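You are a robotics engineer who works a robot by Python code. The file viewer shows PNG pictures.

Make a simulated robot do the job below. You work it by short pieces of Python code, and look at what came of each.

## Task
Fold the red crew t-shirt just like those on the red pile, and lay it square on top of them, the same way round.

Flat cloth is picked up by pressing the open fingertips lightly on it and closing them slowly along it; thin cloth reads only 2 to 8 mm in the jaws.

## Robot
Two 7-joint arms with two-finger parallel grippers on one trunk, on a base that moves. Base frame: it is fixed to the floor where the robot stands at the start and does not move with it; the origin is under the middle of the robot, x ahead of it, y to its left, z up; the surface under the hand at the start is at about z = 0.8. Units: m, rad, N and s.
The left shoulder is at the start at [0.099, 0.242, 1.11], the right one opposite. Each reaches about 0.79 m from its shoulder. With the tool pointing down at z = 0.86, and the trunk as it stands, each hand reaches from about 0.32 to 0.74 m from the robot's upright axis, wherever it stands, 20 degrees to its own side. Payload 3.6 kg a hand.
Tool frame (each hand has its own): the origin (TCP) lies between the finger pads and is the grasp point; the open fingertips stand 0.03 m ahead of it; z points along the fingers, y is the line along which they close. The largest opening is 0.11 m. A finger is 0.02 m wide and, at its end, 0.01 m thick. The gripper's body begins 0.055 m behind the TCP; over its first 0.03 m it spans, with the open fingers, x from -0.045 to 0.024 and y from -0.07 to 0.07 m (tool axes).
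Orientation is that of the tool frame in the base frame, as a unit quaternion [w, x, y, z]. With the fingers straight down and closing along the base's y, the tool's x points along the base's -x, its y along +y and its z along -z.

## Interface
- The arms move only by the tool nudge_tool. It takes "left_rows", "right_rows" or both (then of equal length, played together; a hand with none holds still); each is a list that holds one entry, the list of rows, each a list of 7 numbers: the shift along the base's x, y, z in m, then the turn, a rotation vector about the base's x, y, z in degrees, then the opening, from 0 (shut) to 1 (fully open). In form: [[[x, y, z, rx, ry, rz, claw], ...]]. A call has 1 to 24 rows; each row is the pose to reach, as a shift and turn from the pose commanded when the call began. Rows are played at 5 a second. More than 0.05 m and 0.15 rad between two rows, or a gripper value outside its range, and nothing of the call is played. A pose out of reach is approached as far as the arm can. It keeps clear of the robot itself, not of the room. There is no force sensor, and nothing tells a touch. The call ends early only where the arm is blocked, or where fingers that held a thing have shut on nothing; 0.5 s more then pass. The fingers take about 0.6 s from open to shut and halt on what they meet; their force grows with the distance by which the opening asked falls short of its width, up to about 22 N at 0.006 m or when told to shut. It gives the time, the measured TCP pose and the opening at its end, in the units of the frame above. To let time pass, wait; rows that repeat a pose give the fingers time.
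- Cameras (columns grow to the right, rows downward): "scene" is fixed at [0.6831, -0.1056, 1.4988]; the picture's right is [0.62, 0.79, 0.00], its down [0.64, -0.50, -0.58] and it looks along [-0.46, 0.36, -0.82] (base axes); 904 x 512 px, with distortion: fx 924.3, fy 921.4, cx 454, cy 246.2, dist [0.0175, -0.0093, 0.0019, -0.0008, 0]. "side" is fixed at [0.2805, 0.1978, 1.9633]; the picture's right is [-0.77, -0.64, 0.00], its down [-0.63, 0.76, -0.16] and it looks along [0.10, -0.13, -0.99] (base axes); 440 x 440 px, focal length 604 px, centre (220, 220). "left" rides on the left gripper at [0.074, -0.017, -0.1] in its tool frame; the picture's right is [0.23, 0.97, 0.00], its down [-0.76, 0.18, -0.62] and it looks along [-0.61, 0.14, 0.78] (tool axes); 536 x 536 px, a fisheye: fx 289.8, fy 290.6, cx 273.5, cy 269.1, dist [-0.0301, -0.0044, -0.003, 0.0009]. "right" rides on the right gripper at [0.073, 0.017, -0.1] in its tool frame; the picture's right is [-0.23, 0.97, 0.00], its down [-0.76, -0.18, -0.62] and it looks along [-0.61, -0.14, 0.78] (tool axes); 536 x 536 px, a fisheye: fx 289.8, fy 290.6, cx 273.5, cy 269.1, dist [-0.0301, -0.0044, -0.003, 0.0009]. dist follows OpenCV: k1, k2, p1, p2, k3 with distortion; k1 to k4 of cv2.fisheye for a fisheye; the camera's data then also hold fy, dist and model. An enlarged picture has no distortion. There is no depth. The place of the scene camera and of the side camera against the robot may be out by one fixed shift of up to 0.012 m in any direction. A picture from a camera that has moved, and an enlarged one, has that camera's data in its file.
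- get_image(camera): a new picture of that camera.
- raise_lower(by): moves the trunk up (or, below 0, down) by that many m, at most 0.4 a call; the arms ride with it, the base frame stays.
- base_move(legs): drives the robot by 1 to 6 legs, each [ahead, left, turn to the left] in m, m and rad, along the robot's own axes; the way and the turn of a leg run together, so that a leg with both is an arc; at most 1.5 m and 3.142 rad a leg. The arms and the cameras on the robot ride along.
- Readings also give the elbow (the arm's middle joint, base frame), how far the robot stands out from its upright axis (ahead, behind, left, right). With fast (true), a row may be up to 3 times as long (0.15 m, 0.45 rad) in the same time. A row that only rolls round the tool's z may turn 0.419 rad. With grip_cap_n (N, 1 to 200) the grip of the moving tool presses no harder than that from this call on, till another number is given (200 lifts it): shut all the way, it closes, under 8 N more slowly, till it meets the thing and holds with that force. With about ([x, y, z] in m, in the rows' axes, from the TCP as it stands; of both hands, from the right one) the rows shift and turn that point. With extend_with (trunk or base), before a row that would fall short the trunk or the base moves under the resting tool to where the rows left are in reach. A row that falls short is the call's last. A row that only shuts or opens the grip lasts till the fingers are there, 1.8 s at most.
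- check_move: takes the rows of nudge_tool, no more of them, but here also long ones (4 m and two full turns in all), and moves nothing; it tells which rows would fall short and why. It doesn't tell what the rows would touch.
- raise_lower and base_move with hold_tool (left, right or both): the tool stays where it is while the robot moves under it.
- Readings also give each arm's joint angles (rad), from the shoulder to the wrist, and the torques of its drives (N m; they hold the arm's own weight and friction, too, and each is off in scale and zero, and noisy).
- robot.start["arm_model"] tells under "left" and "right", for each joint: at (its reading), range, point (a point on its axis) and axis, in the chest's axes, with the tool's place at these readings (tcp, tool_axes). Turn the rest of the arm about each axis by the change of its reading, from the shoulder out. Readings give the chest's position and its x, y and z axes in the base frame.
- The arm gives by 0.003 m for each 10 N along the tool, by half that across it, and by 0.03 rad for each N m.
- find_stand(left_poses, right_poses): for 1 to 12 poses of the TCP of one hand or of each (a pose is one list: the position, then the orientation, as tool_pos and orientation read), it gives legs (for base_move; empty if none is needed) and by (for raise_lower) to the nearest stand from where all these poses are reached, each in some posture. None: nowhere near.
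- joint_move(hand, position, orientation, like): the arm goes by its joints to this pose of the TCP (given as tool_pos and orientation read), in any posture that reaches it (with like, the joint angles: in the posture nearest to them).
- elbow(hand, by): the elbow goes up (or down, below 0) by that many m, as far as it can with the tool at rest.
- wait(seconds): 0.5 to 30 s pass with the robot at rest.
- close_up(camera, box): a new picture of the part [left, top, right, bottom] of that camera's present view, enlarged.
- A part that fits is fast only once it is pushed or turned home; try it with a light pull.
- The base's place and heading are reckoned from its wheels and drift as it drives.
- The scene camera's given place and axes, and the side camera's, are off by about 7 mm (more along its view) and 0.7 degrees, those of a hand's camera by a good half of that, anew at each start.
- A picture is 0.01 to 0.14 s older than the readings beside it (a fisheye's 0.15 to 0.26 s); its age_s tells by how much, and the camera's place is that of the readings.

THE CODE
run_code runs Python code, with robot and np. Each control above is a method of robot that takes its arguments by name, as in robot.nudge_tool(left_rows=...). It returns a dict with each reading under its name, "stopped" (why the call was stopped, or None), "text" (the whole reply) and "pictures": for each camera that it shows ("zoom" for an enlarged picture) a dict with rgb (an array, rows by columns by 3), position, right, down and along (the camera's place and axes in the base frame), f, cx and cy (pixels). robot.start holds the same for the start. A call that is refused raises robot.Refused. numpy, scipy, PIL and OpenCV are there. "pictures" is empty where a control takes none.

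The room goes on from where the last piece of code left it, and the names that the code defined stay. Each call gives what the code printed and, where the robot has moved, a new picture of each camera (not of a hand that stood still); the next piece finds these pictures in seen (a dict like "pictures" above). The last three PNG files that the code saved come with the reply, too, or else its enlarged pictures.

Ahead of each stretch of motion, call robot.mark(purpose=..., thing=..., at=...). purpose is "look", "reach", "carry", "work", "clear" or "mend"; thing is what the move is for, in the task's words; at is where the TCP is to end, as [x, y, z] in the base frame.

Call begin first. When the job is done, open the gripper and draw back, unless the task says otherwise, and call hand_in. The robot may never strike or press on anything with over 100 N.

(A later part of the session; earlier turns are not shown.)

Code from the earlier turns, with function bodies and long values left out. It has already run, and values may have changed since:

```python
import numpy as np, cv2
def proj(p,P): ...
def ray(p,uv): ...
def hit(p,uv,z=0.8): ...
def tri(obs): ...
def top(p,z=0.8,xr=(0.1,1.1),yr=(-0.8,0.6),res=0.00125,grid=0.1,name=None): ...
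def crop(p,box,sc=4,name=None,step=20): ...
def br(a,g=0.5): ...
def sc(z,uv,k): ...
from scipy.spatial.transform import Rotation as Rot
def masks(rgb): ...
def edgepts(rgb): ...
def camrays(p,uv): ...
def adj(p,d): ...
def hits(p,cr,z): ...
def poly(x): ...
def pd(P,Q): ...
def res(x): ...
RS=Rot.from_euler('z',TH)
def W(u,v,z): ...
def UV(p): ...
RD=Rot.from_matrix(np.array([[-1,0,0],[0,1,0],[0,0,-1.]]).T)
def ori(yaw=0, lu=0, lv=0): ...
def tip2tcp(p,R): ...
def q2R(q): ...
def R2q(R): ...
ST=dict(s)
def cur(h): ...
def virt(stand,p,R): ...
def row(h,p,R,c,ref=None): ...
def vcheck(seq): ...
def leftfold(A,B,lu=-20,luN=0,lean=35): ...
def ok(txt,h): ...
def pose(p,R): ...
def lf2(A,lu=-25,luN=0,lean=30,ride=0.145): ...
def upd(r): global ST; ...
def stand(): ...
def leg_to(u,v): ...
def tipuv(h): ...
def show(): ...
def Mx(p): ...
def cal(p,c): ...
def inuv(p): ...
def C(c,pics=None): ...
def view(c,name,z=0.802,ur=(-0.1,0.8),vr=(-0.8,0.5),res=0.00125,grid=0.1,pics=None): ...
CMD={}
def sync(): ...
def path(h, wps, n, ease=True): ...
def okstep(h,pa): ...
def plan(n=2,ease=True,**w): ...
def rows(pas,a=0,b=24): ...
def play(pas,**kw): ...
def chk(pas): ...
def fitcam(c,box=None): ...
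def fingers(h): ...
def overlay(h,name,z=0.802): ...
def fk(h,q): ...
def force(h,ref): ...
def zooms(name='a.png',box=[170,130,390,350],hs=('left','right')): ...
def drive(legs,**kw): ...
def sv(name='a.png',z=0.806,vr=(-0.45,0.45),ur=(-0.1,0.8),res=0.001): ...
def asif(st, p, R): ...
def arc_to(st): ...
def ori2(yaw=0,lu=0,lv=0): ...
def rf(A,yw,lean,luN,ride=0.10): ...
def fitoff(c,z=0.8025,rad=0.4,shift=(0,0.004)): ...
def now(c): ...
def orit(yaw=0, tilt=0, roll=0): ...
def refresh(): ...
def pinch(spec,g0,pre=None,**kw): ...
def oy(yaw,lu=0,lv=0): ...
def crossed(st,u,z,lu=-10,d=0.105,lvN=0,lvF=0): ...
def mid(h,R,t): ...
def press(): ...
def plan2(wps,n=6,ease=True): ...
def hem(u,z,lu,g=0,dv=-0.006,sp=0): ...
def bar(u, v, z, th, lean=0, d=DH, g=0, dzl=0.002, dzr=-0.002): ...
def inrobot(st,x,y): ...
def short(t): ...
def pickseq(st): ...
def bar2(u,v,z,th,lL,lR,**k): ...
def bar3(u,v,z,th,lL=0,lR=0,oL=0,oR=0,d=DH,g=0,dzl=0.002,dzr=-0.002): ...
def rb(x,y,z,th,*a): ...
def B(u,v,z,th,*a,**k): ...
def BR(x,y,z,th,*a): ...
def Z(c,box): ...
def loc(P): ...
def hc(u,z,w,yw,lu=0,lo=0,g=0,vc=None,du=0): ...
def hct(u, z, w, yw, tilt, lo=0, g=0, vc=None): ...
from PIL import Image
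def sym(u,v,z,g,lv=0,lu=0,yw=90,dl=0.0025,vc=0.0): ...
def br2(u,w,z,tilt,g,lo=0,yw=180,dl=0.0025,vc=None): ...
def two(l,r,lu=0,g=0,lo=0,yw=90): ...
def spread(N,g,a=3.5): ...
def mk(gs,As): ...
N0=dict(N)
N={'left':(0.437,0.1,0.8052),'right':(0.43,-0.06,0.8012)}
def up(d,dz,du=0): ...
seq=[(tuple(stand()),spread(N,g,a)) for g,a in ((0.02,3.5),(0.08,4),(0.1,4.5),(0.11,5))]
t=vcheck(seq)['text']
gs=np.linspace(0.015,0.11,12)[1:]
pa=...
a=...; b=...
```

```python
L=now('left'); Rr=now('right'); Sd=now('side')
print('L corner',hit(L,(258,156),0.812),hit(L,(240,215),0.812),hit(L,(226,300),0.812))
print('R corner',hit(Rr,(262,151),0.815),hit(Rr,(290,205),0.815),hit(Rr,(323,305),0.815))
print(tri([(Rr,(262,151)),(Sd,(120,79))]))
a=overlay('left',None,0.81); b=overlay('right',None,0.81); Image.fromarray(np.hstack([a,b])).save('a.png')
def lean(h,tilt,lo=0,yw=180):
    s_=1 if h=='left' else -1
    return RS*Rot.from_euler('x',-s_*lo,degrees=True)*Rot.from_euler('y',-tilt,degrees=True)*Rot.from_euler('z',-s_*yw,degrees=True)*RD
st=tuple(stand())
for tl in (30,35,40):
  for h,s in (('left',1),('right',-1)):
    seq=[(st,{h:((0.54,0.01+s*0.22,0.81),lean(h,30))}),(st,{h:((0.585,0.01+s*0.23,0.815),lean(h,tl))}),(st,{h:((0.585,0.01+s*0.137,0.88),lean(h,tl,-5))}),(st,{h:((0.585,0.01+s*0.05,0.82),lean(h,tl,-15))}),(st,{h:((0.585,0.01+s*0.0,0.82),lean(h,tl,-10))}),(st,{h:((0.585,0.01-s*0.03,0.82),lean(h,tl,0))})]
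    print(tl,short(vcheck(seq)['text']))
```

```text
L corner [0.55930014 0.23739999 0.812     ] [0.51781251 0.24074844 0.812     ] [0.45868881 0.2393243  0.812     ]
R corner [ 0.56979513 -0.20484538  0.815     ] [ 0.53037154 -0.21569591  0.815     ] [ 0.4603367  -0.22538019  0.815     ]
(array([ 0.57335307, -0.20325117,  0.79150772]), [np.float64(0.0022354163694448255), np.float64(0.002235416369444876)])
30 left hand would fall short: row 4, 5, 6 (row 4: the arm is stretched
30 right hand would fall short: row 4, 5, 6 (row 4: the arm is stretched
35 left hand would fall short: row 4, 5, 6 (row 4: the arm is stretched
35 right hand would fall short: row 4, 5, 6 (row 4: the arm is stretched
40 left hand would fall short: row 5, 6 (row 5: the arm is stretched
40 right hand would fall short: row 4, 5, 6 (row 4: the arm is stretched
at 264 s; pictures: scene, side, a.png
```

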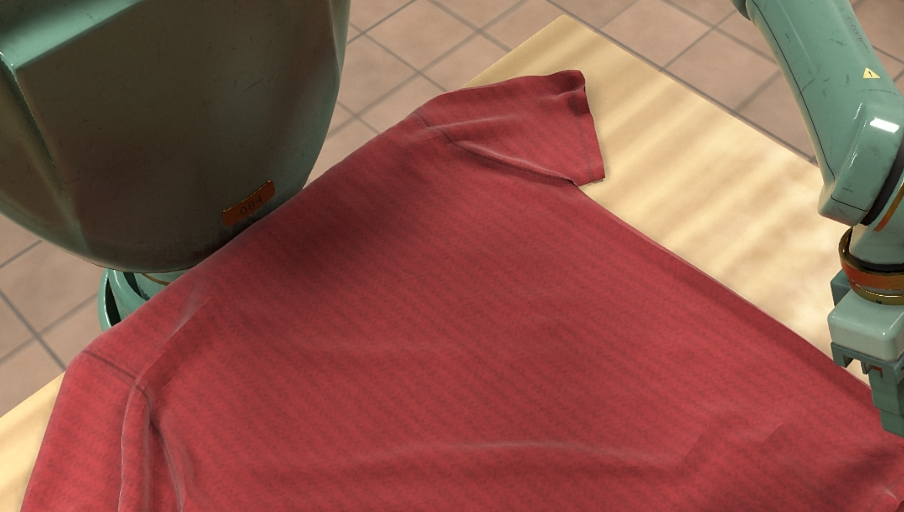

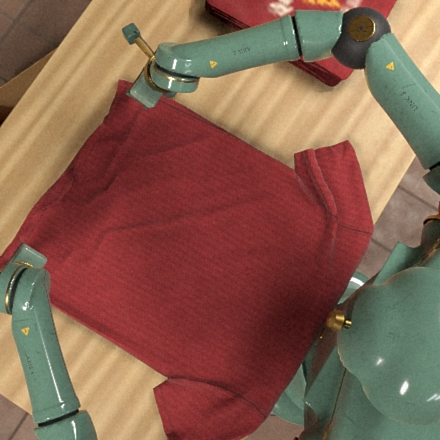

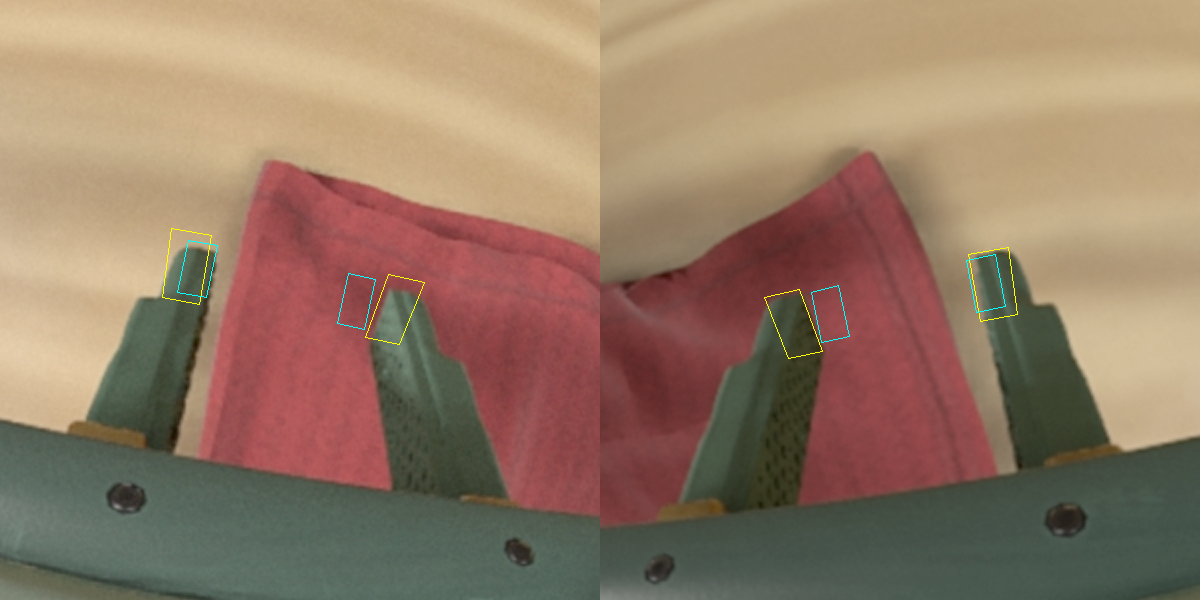

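```python
robot.mark(purpose='reach',thing='hem corners of the red t-shirt',at=list(W(0.52,0.226,0.838)))
pa=plan(n=4,left=[(1,(0.536,0.225,0.811),lean('left',30),0.045)],right=[(1,(0.544,-0.199,0.8065),lean('right',30),0.045)])
play(pa); print(press())
refresh()
a=overlay('left',None,0.81); b=overlay('right',None,0.81); Image.fromarray(np.hstack([a,b])).save('a.png')
```

```text
{'left': 0.0025, 'right': 0.0011}
at 266 s; pictures: scene, right, left, side, a.png
```

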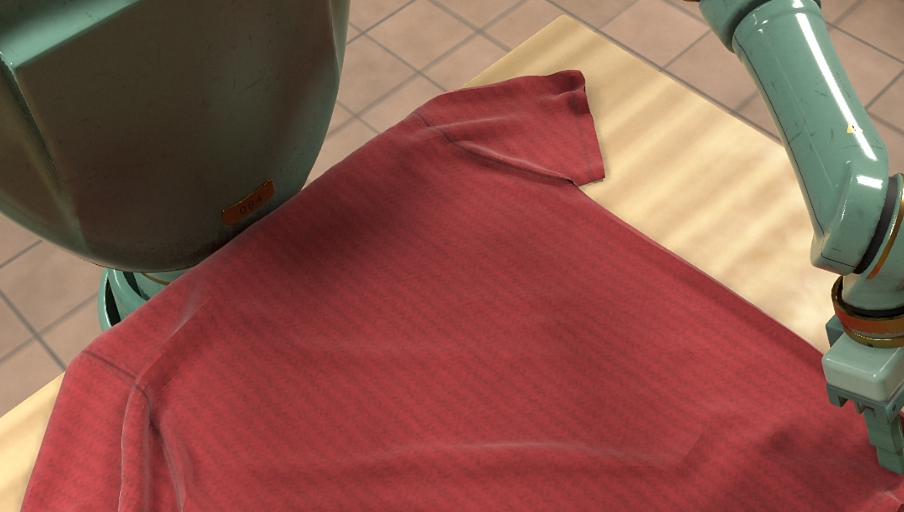

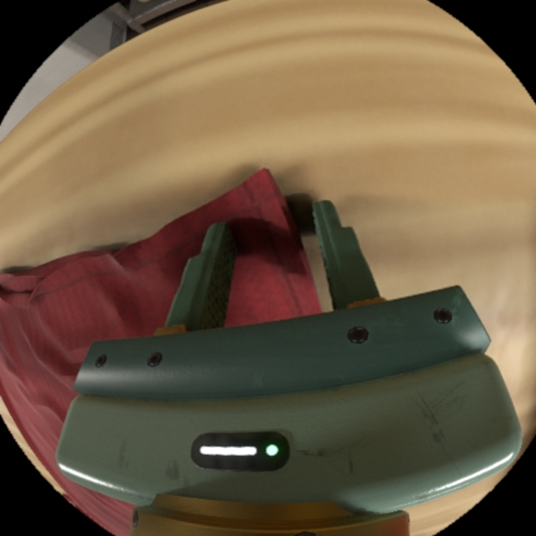

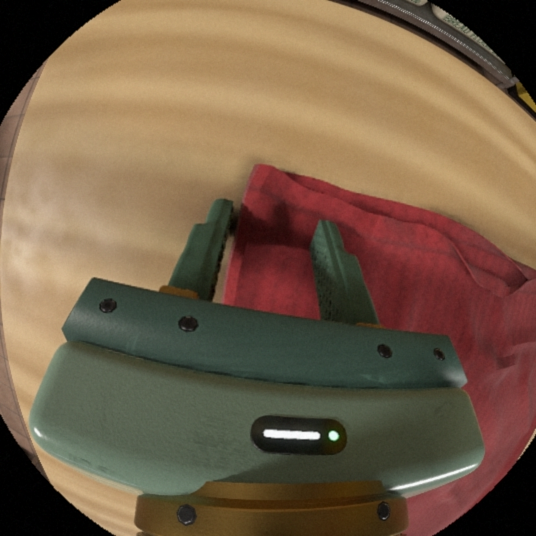

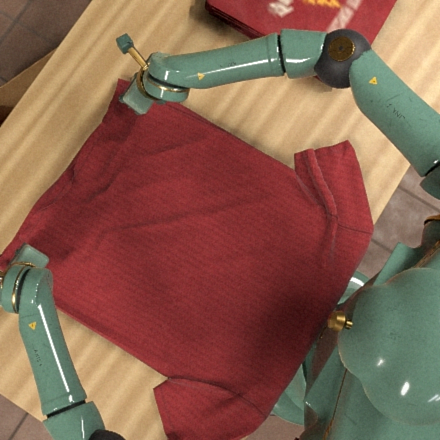

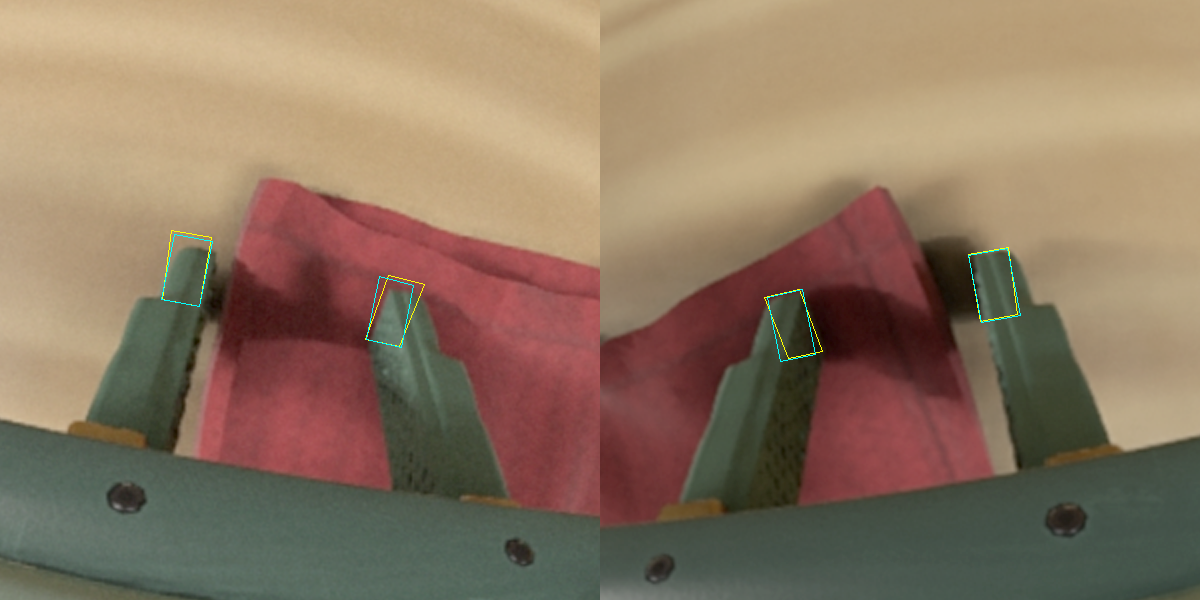

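```python
pinch({'left':(0,0.003,0.0005),'right':(0,-0.008,-0.0005)},0.045); show()
if ST['left_opening']>0.0015 and ST['right_opening']>0.0015:
    robot.mark(purpose='work',thing='hem of the red t-shirt, drawn taut',at=list(W(0.53,0.23,0.85)))
    pa=plan(n=4,left=[(1,(0.543,0.234,0.822),lean('left',32,8),0)],right=[(1,(0.545,-0.218,0.818),lean('right',32,8),0)])
    play(pa); show(); print(press())
    refresh()
    a=robot.close_up(camera='left',box=[150,60,450,350])['pictures']['zoom']['rgb']
    b=robot.close_up(camera='right',box=[90,60,390,350])['pictures']['zoom']['rgb']
    Image.fromarray(cv2.resize(np.hstack([br(a,0.65),br(b,0.65)]),None,fx=1.3,fy=1.3,interpolation=cv2.INTER_CUBIC)).save('a.png')
    sv('b.png',z=0.806)
```

```text
stand [-0.196  0.001 -0.148] t 267.9 chest [0.0334, 0.0587, 1.1136]
left tip [0.5353 0.2276 0.8131] open 0.0037 q [1.466, 0.531, -1.335, 1.185, 1.318, -1.306, -2.063] tau [15.37, 2.04, 5.45, 0.47, -0.12, 0.0, -0.12]
right tip [ 0.5431 -0.2055  0.8079] open 0.0034 q [1.688, 0.452, -1.775, 1.103, -2.218, 1.065, 0.548] tau [15.35, 1.8, 3.82, -1.58, -0.36, -0.01, 0.01]
stand [-0.196  0.001 -0.148] t 269.2 chest [0.0341, 0.0588, 1.1137]
left tip [0.5426 0.2335 0.8225] open 0.0037 q [1.438, 0.586, -1.271, 1.19, 1.367, -1.185, -2.143] tau [17.57, 3.42, 6.7, 0.2, -0.54, 0.02, -0.06]
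right tip [ 0.5443 -0.2167  0.8177] open 0.0034 q [1.656, 0.553, -1.691, 1.162, -2.15, 0.969, 0.543] tau [17.46, 1.99, 4.92, -1.6, -0.43, -0.27, 0.03]
{'left': 0.0005, 'right': -0.0003}
at 270 s; pictures: scene, right, left, side, a.png, b.png
```

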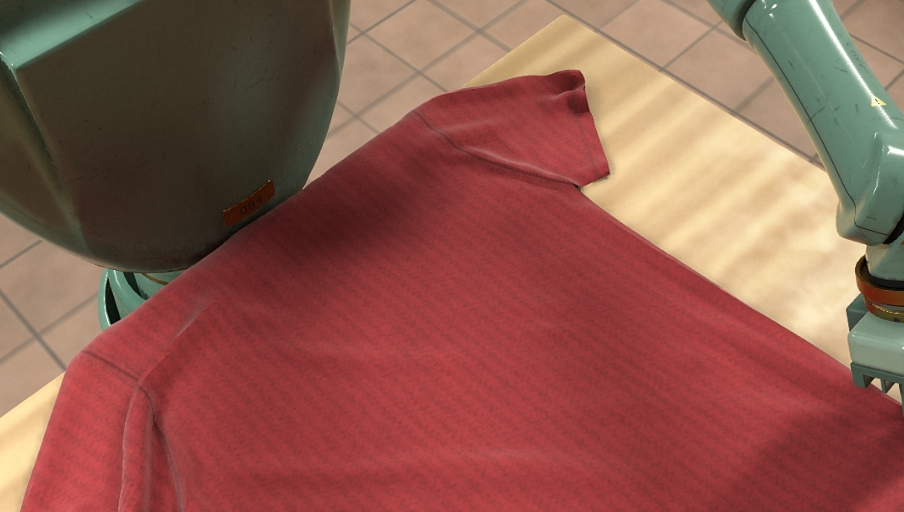

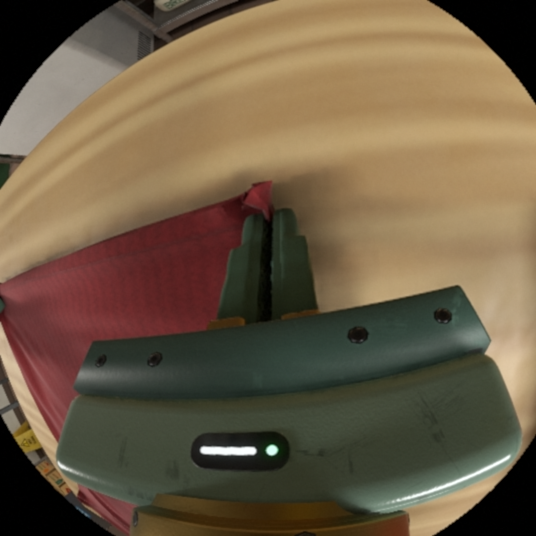

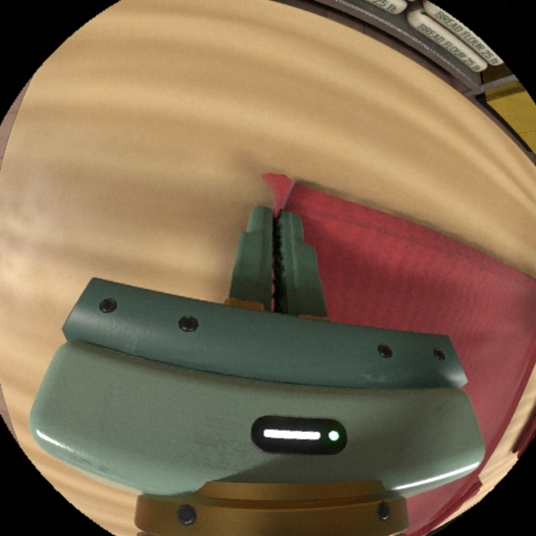

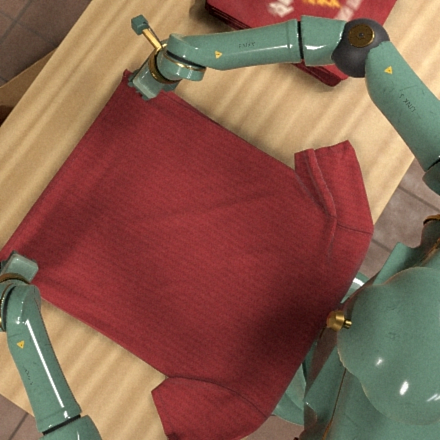

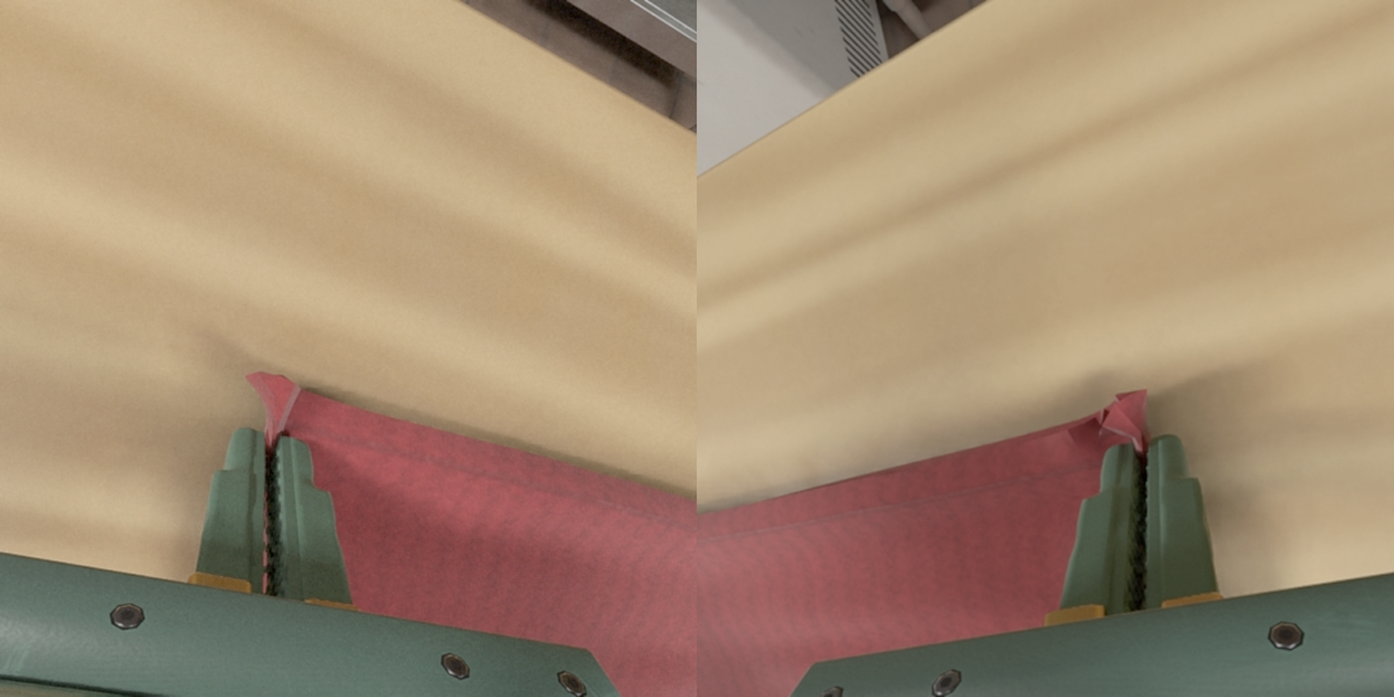

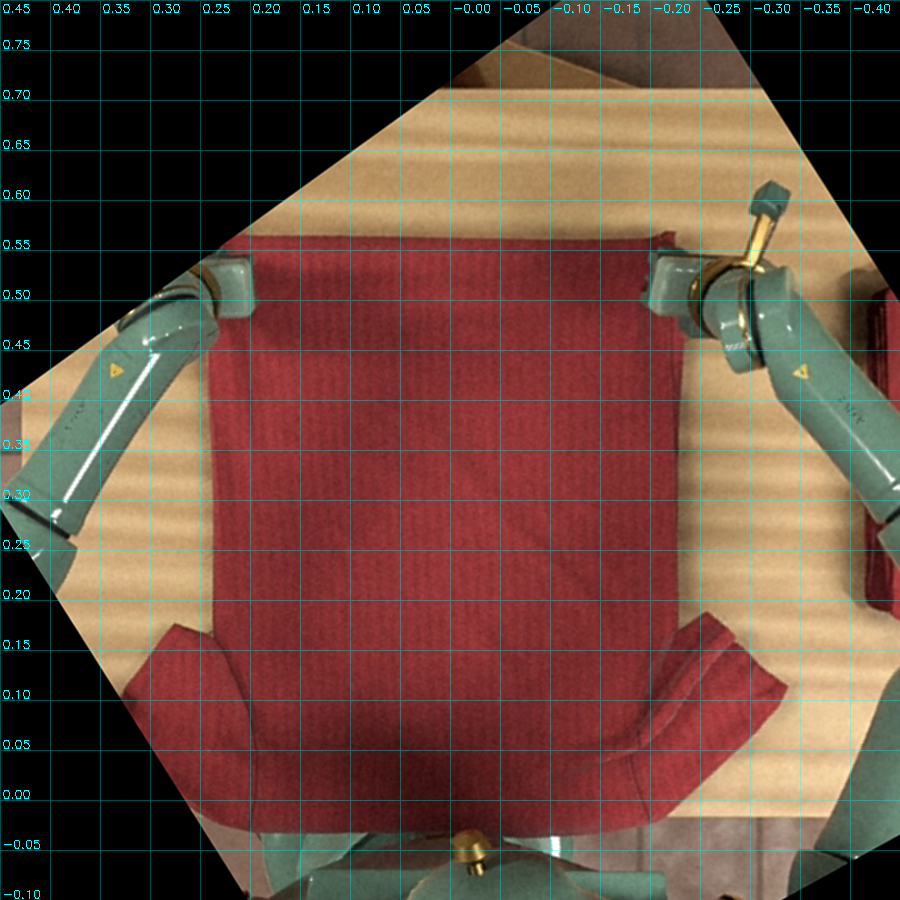

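```python
VC=0.008
def arcw(h,u0,u1,x0,x1,z0,z1,H,tilt0,tilt1,lo0,lo1,ts=(0.25,0.5,0.75,1.0)):
    s=1 if h=='left' else -1; out=[]
    for t in ts:
        x=(x0+x1)/2+(x0-x1)/2*np.cos(np.pi*t); z=z0+(z1-z0)*t+H*np.sin(np.pi*t)
        out.append((t,(u0+(u1-u0)*t,VC+s*x,z),lean(h,tilt0+(tilt1-tilt0)*t,lo0+(lo1-lo0)*t),0))
    return out
pa=plan(n=12,left=arcw('left',0.543,0.54,0.2255,0.068,0.822,0.824,0.05,32,35,8,-18),right=[(0.3,(0.545,-0.214,0.813),lean('right',32,8),0),(1,(0.545,-0.214,0.8125),lean('right',32,8),0)])
print(short(vcheck([(tuple(stand()),{'left':((0.54,VC+x,0.822),lean('left',35,lo))}) for x,lo in ((0.068,-18),(0.03,-8),(0.0,0),(-0.02,0))])['text']))
if chk(pa):
    robot.mark(purpose='work',thing='left side of the red t-shirt, folded in at the hem',at=list(W(0.523,0.07,0.848)))
    play(pa); show(); print(press())
    sv('b.png',z=0.806)
```

```text
every row is in reach
12 rows: every row is in reach
stand [-0.196  0.001 -0.148] t 272.4 chest [0.0341, 0.0587, 1.1137]
left tip [0.5392 0.0762 0.8244] open 0.0036 q [1.553, 0.037, -1.525, 0.911, 1.138, -1.56, -1.763] tau [17.84, 0.02, 5.49, 0.65, -0.49, -0.06, -0.13]
right tip [ 0.5445 -0.214   0.8131] open 0.0033 q [1.648, 0.543, -1.693, 1.154, -2.161, 0.963, 0.553] tau [16.66, 1.07, 5.45, -0.58, -0.27, -0.47, 0.09]
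{'left': 0.0004, 'right': 0.0006}
at 272 s; pictures: scene, right, left, side, b.png
```

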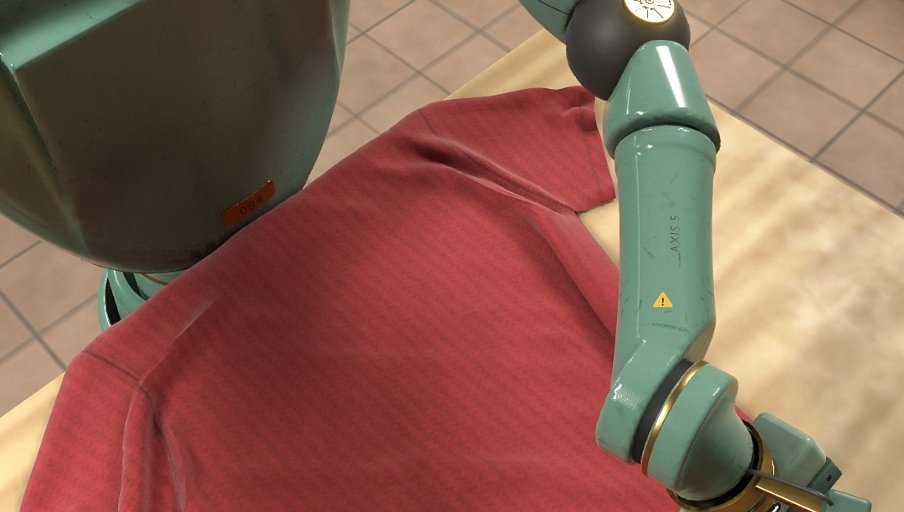

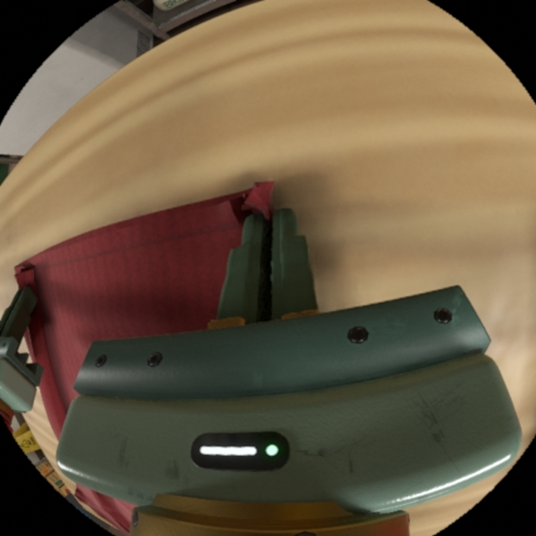

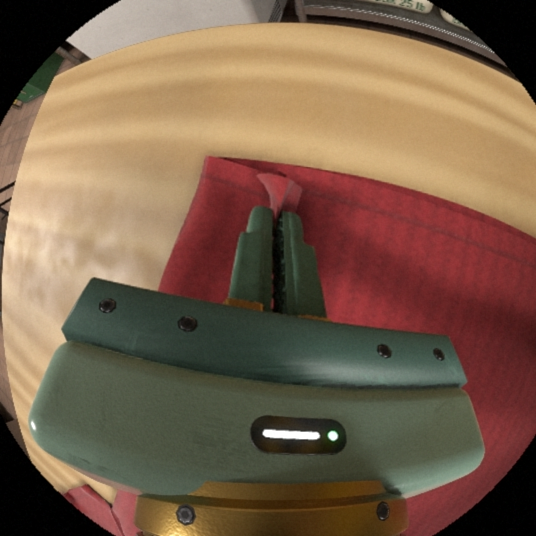

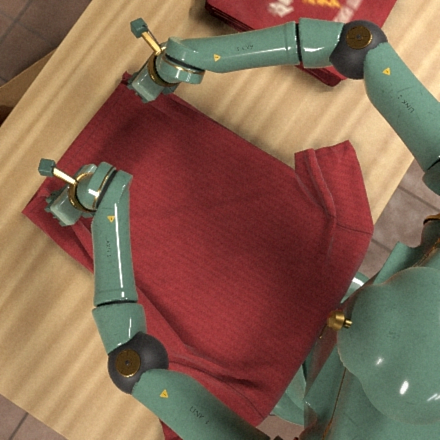

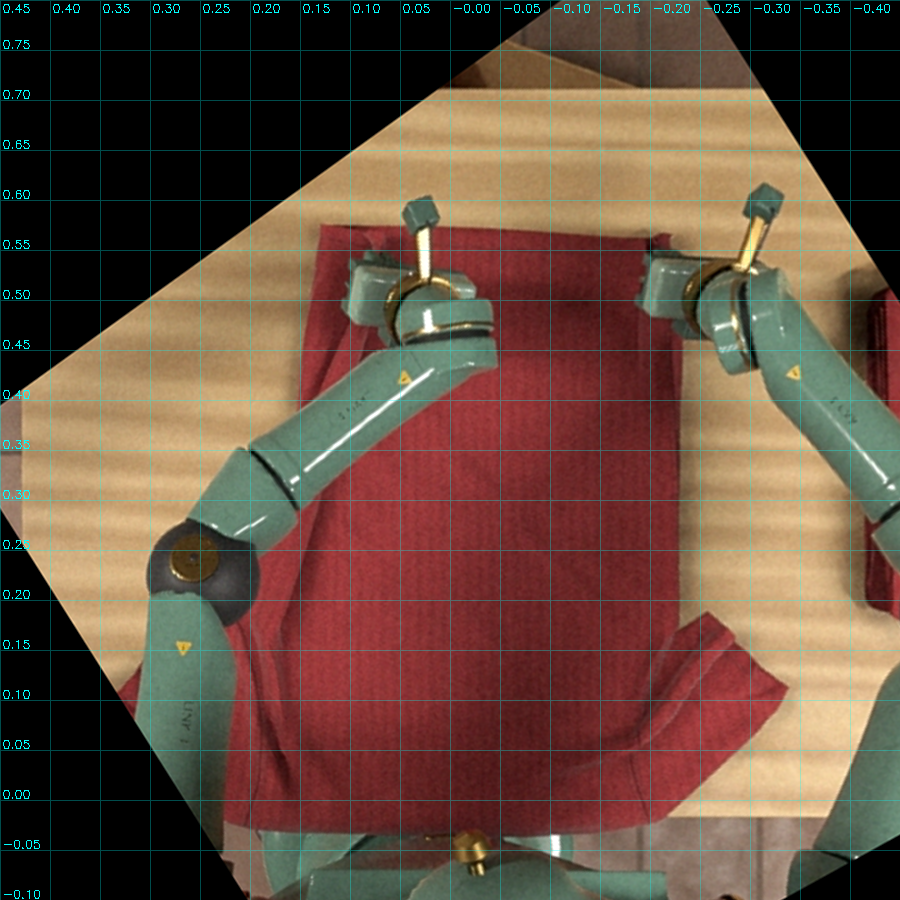

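```python
robot.mark(purpose='work',thing='right side of the red t-shirt, folded in at the hem',at=list(W(0.523,-0.07,0.845)))
pa=plan(n=6,ease=False,left=[(0.25,(0.54,0.074,0.826),lean('left',35,-15),0.014),(0.7,(0.538,0.035,0.826),lean('left',35,-5),0.014),(1,(0.533,0.012,0.832),lean('left',35,0),0.014)])
if chk(pa):
    play(pa)
    pa=plan(n=12,left=[(0.25,(0.515,0.03,0.875),lean('left',33,5),0.014),(0.7,(0.49,0.15,0.89),lean('left',30,8),0.014),(1,(0.48,0.19,0.885),lean('left',30,8),0.014)],
        right=[(0.2,(0.545,-0.214,0.814),lean('right',32,8),0)]+[(0.2+0.8*w[0],)+w[1:] for w in arcw('right',0.545,0.54,0.222,0.096,0.814,0.82,0.045,32,35,8,-18)])
    if chk(pa):
        play(pa); show(); print(press())
        sv('b.png',z=0.81)
```

```text
6 rows: every row is in reach
12 rows: every row is in reach
stand [-0.196  0.001 -0.148] t 278.1 chest [0.0339, 0.0588, 1.1139]
left tip [0.4797 0.1905 0.8851] open 0.0137 q [1.515, 0.675, -1.274, 1.573, 1.459, -1.482, -1.789] tau [16.33, 1.39, 7.68, 0.64, -0.18, 0.28, -0.12]
right tip [ 0.5393 -0.0875  0.8202] open 0.0033 q [1.744, 0.028, -1.962, 0.934, -2.477, 1.335, 0.698] tau [17.33, 0.4, 3.65, -2.07, -0.57, -0.27, 0.05]
{'left': 0.0001, 'right': 0.0002}
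at 278 s; pictures: scene, right, left, side, b.png
```

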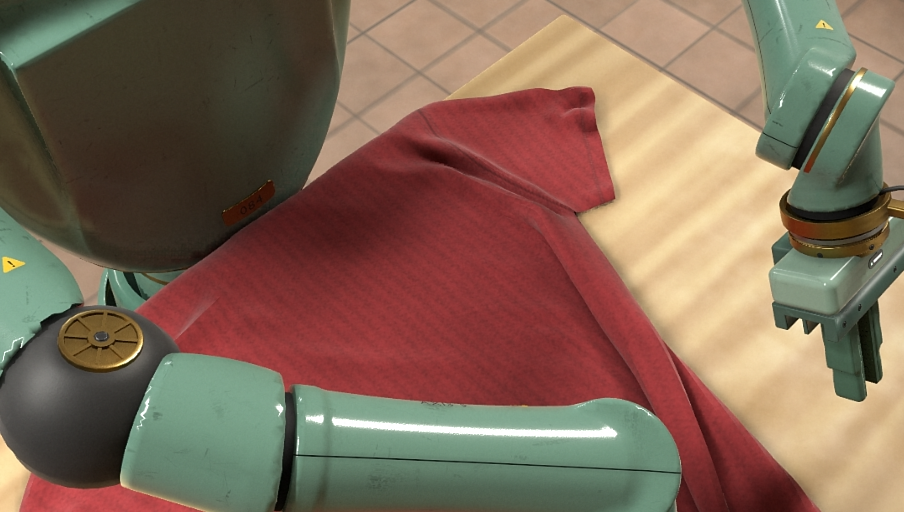

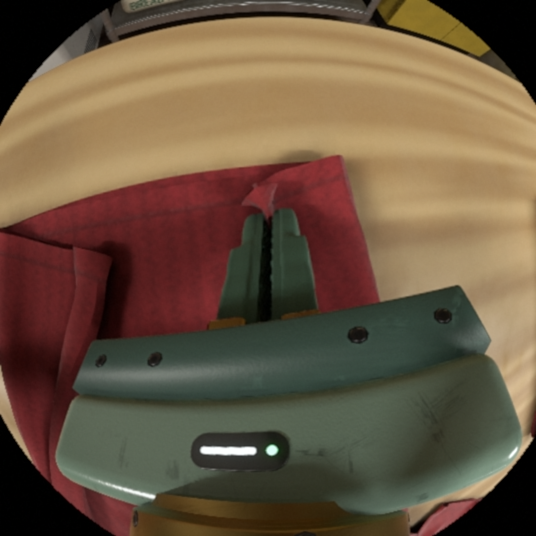

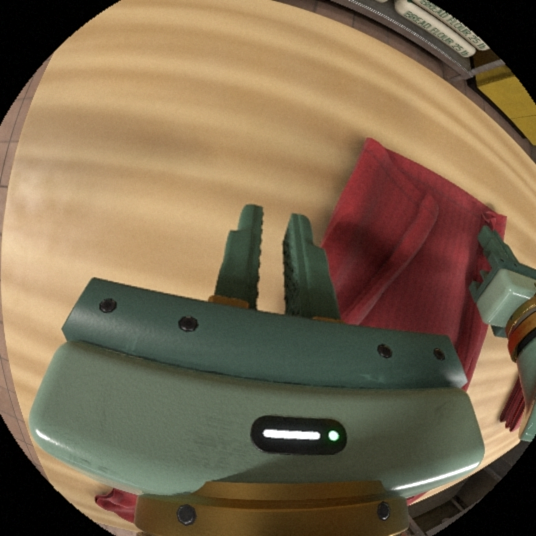

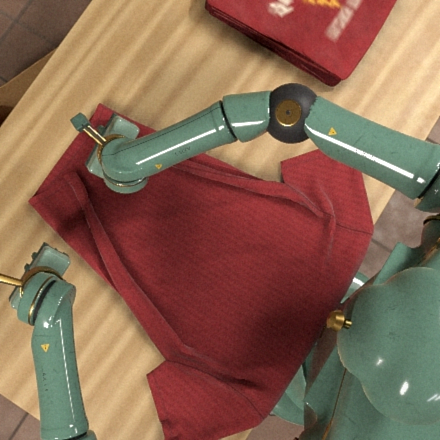

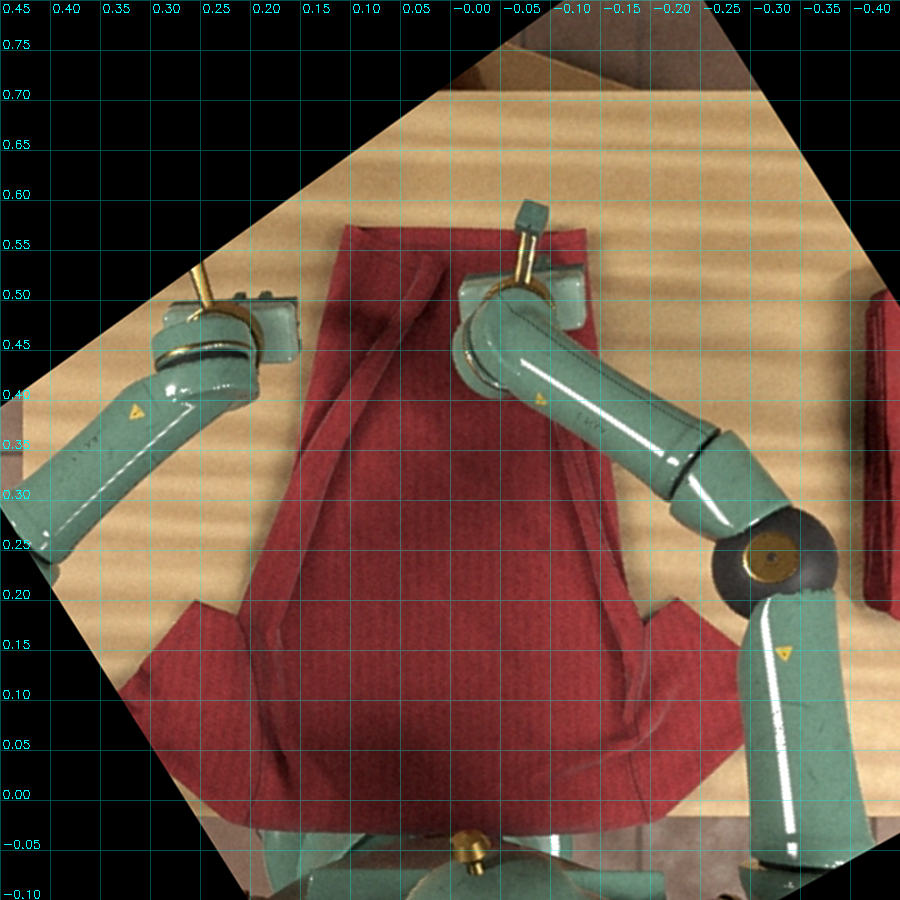

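```python
robot.mark(purpose='mend',thing='left flap of the red t-shirt at the hem',at=list(W(0.505,0.12,0.842)))
print(short(vcheck([(tuple(stand()),{'left':((u,0.115,0.817),lean('left',tl,10)),'right':((u,-0.115,0.812),lean('right',tl,10))}) for u,tl in ((0.52,35),(0.58,40),(0.595,42),(0.605,44))])['text']))
pR,RR=CMD['right']; play({'right':[(pR,RR,0.016/0.11)]})
pa=plan(n=8,left=[(0.6,(0.52,0.075,0.855),lean('left',35,10),0.0),(0.8,(0.523,0.066,0.835),lean('left',35,10),0.0),(1,(0.523,0.066,0.8178),lean('left',35,10),0.0)],
  right=[(0.3,(0.525,-0.086,0.85),lean('right',35,-8),0.016),(0.65,(0.52,-0.115,0.845),lean('right',35,10),0.004),(1,(0.52,-0.118,0.8118),lean('right',35,10),0.0)])
if chk(pa):
    play(pa); show(); print(press())
    sv('b.png',z=0.81,vr=(-0.3,0.3),ur=(0.3,0.7),res=0.0007)
```

```text
every row is in reach
8 rows: every row is in reach
stand [-0.196  0.001 -0.148] t 285.3 chest [0.0339, 0.0586, 1.1138]
left tip [0.523  0.0662 0.8178] open 0.0 q [1.445, 0.3, -1.361, 1.229, 1.145, -1.253, -1.721] tau [16.73, 0.34, 6.47, 1.43, -0.26, 0.25, -0.1]
right tip [ 0.5192 -0.1178  0.8123] open 0.0 q [1.634, 0.436, -1.707, 1.311, -2.421, 1.019, 0.906] tau [15.85, -0.22, 5.41, 0.26, -0.4, -0.34, 0.11]
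{'left': -0.0, 'right': 0.0005}
at 285 s; pictures: scene, right, left, side, b.png
```

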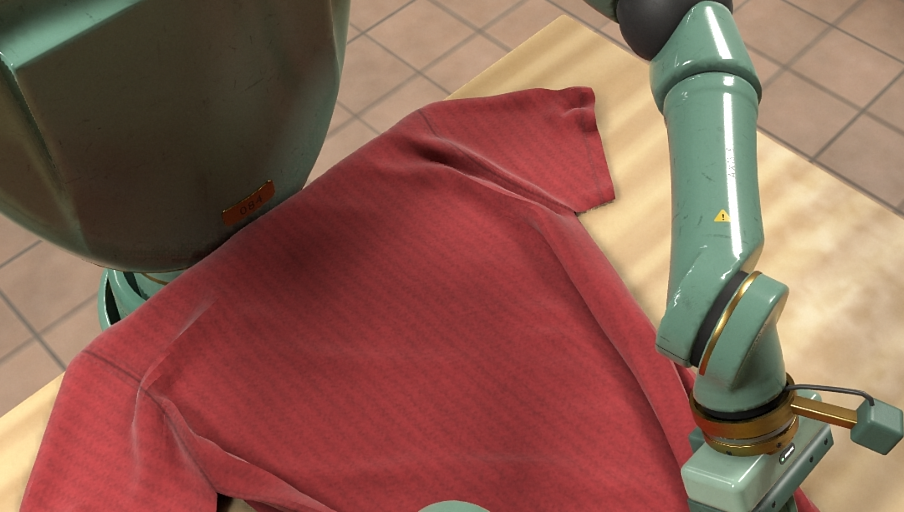

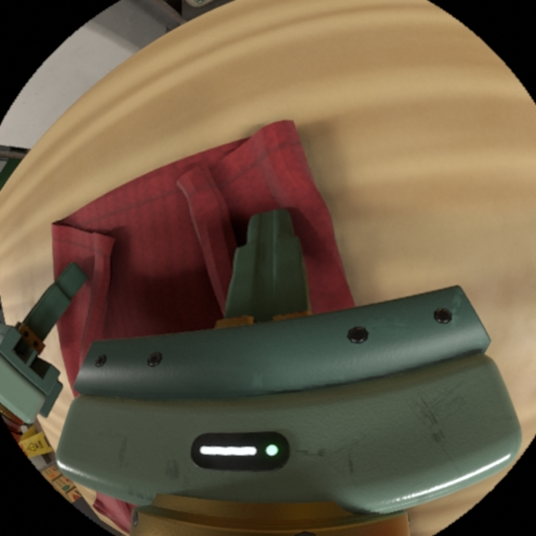

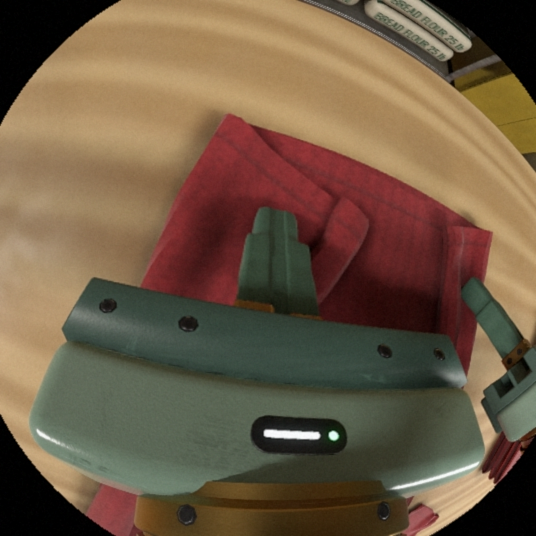

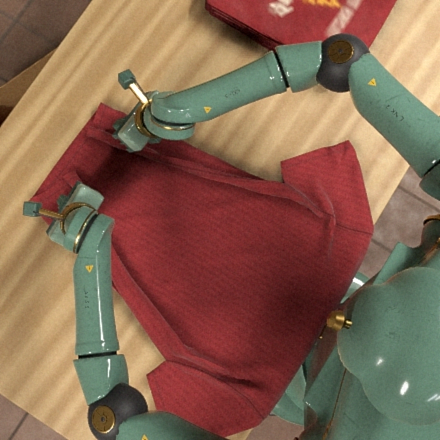

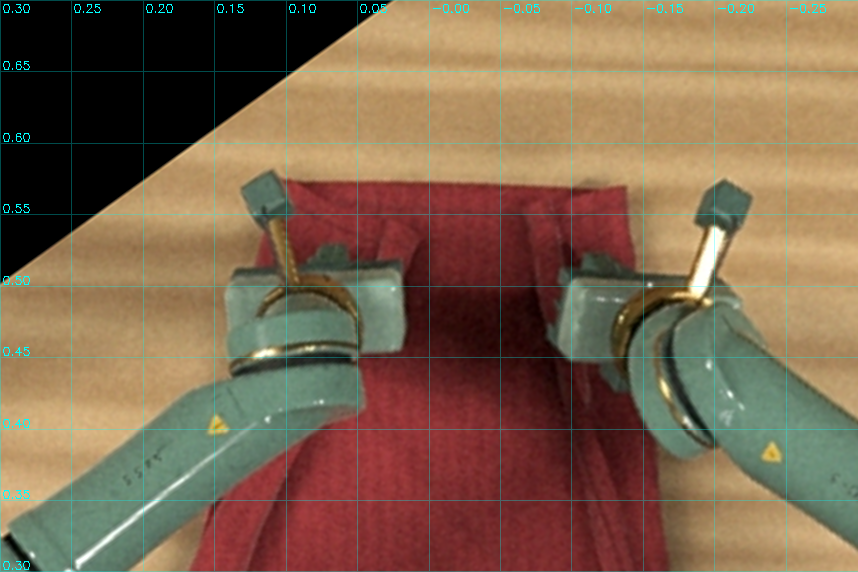

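```python
pa=plan(n=7,left=[(0.15,(0.523,0.067,0.8168),lean('left',35,10),0.0),(1,(0.535,0.117,0.817),lean('left',35,10),0.0)],
  right=[(0.15,(0.52,-0.118,0.8103),lean('right',35,10),0.0),(1,(0.52,-0.118,0.8103),lean('right',35,10),0.0)])
play(pa); show(); print(press())
sv('b.png',z=0.81)
```

```text
stand [-0.196  0.001 -0.148] t 287.1 chest [0.0339, 0.0586, 1.1137]
left tip [0.5349 0.1175 0.8176] open 0.0 q [1.438, 0.401, -1.335, 1.234, 1.183, -1.196, -1.84] tau [16.76, 1.42, 6.47, 1.41, -0.36, 0.24, -0.06]
right tip [ 0.5196 -0.1179  0.8116] open 0.0 q [1.634, 0.435, -1.707, 1.307, -2.421, 1.018, 0.904] tau [16.0, 0.1, 5.42, -0.17, -0.36, -0.35, 0.05]
{'left': 0.0006, 'right': 0.0013}
at 287 s; pictures: scene, left, side, b.png
```

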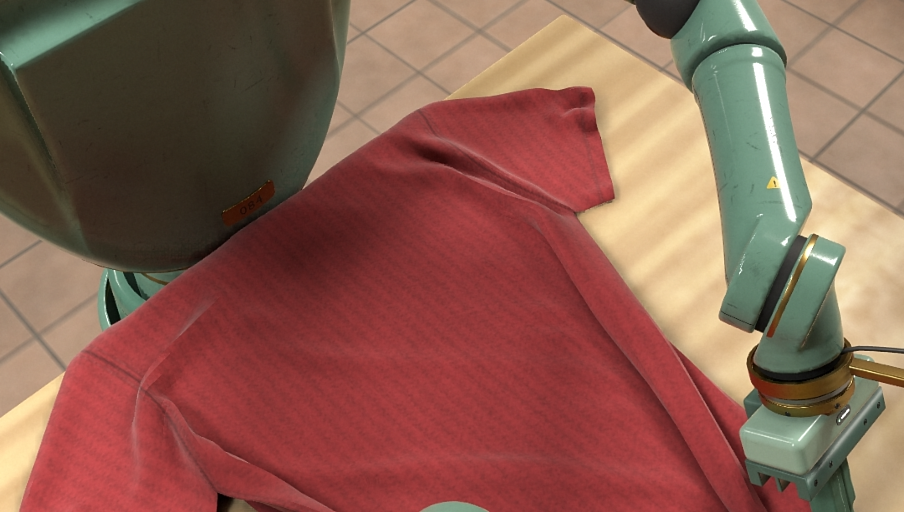

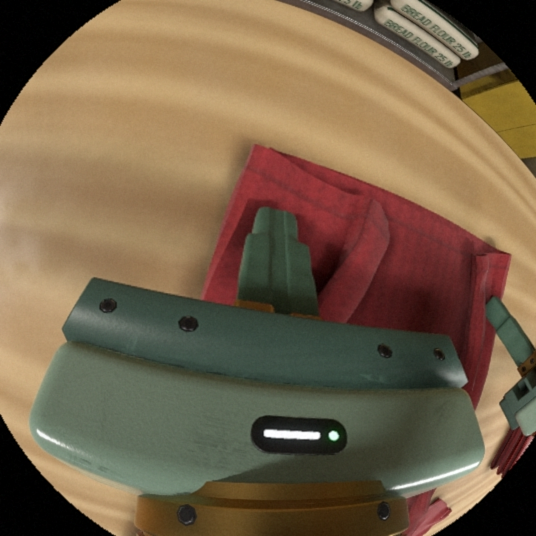

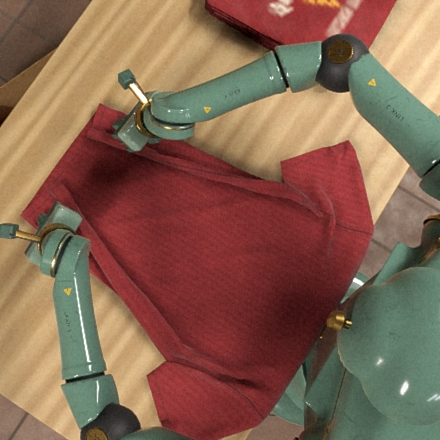

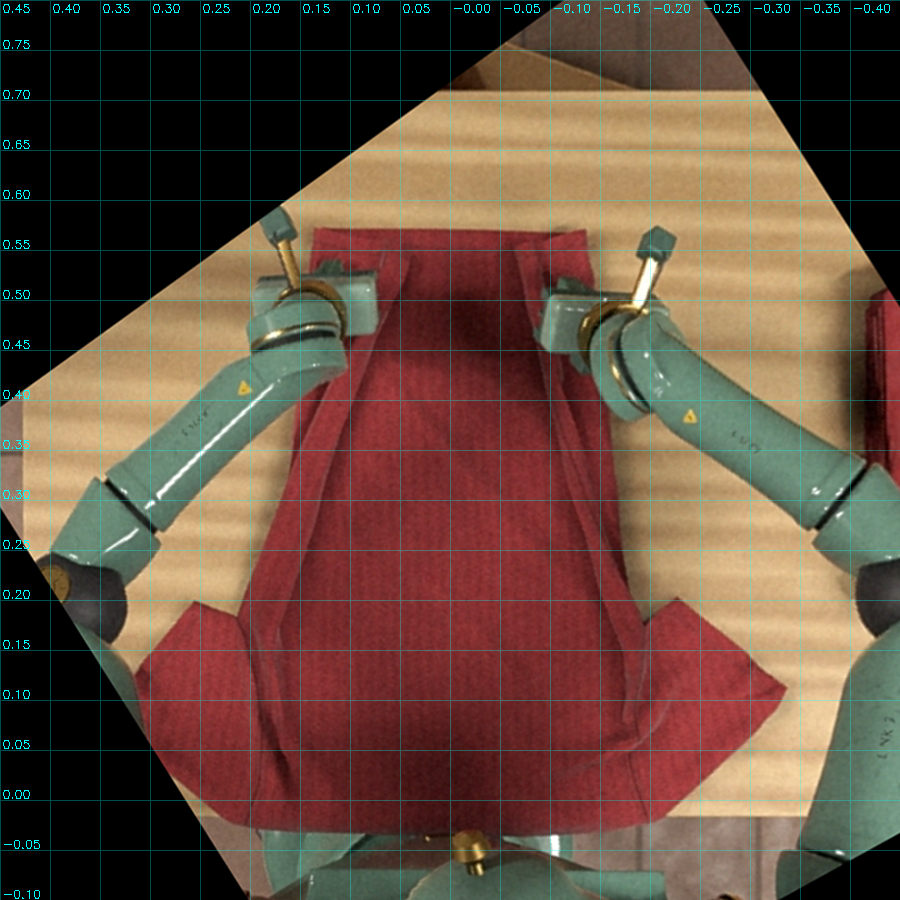

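```python
robot.mark(purpose='work',thing='red t-shirt, slid so the shoulders lie on the table',at=list(W(0.585,0.12,0.84)))
pa=plan(n=9,left=[(0.12,(0.535,0.117,0.8158),lean('left',35,10),0.0),(1,(0.607,0.118,0.8172),lean('left',44,10),0.0)],
  right=[(0.12,(0.52,-0.118,0.8103),lean('right',35,10),0.0),(1,(0.594,-0.118,0.8113),lean('right',42,10),0.0)])
if chk(pa):
    play(pa); show(); print(press())
    sv('b.png',z=0.81)
```

```text
9 rows: every row is in reach
stand [-0.196  0.001 -0.148] t 289.4 chest [0.0339, 0.0584, 1.113]
left tip [0.6062 0.1185 0.8189] open 0.0 q [1.461, 0.225, -1.33, 0.84, 1.037, -0.908, -2.037] tau [17.16, 1.21, 4.5, 1.32, -0.26, 0.34, -0.06]
right tip [ 0.5925 -0.1179  0.8123] open 0.0 q [1.59, 0.258, -1.663, 0.897, -2.33, 0.817, 0.773] tau [16.55, 0.67, 4.02, 0.01, -0.4, -0.4, 0.05]
{'left': 0.0017, 'right': 0.001}
at 290 s; pictures: scene, right, left, side, b.png
```

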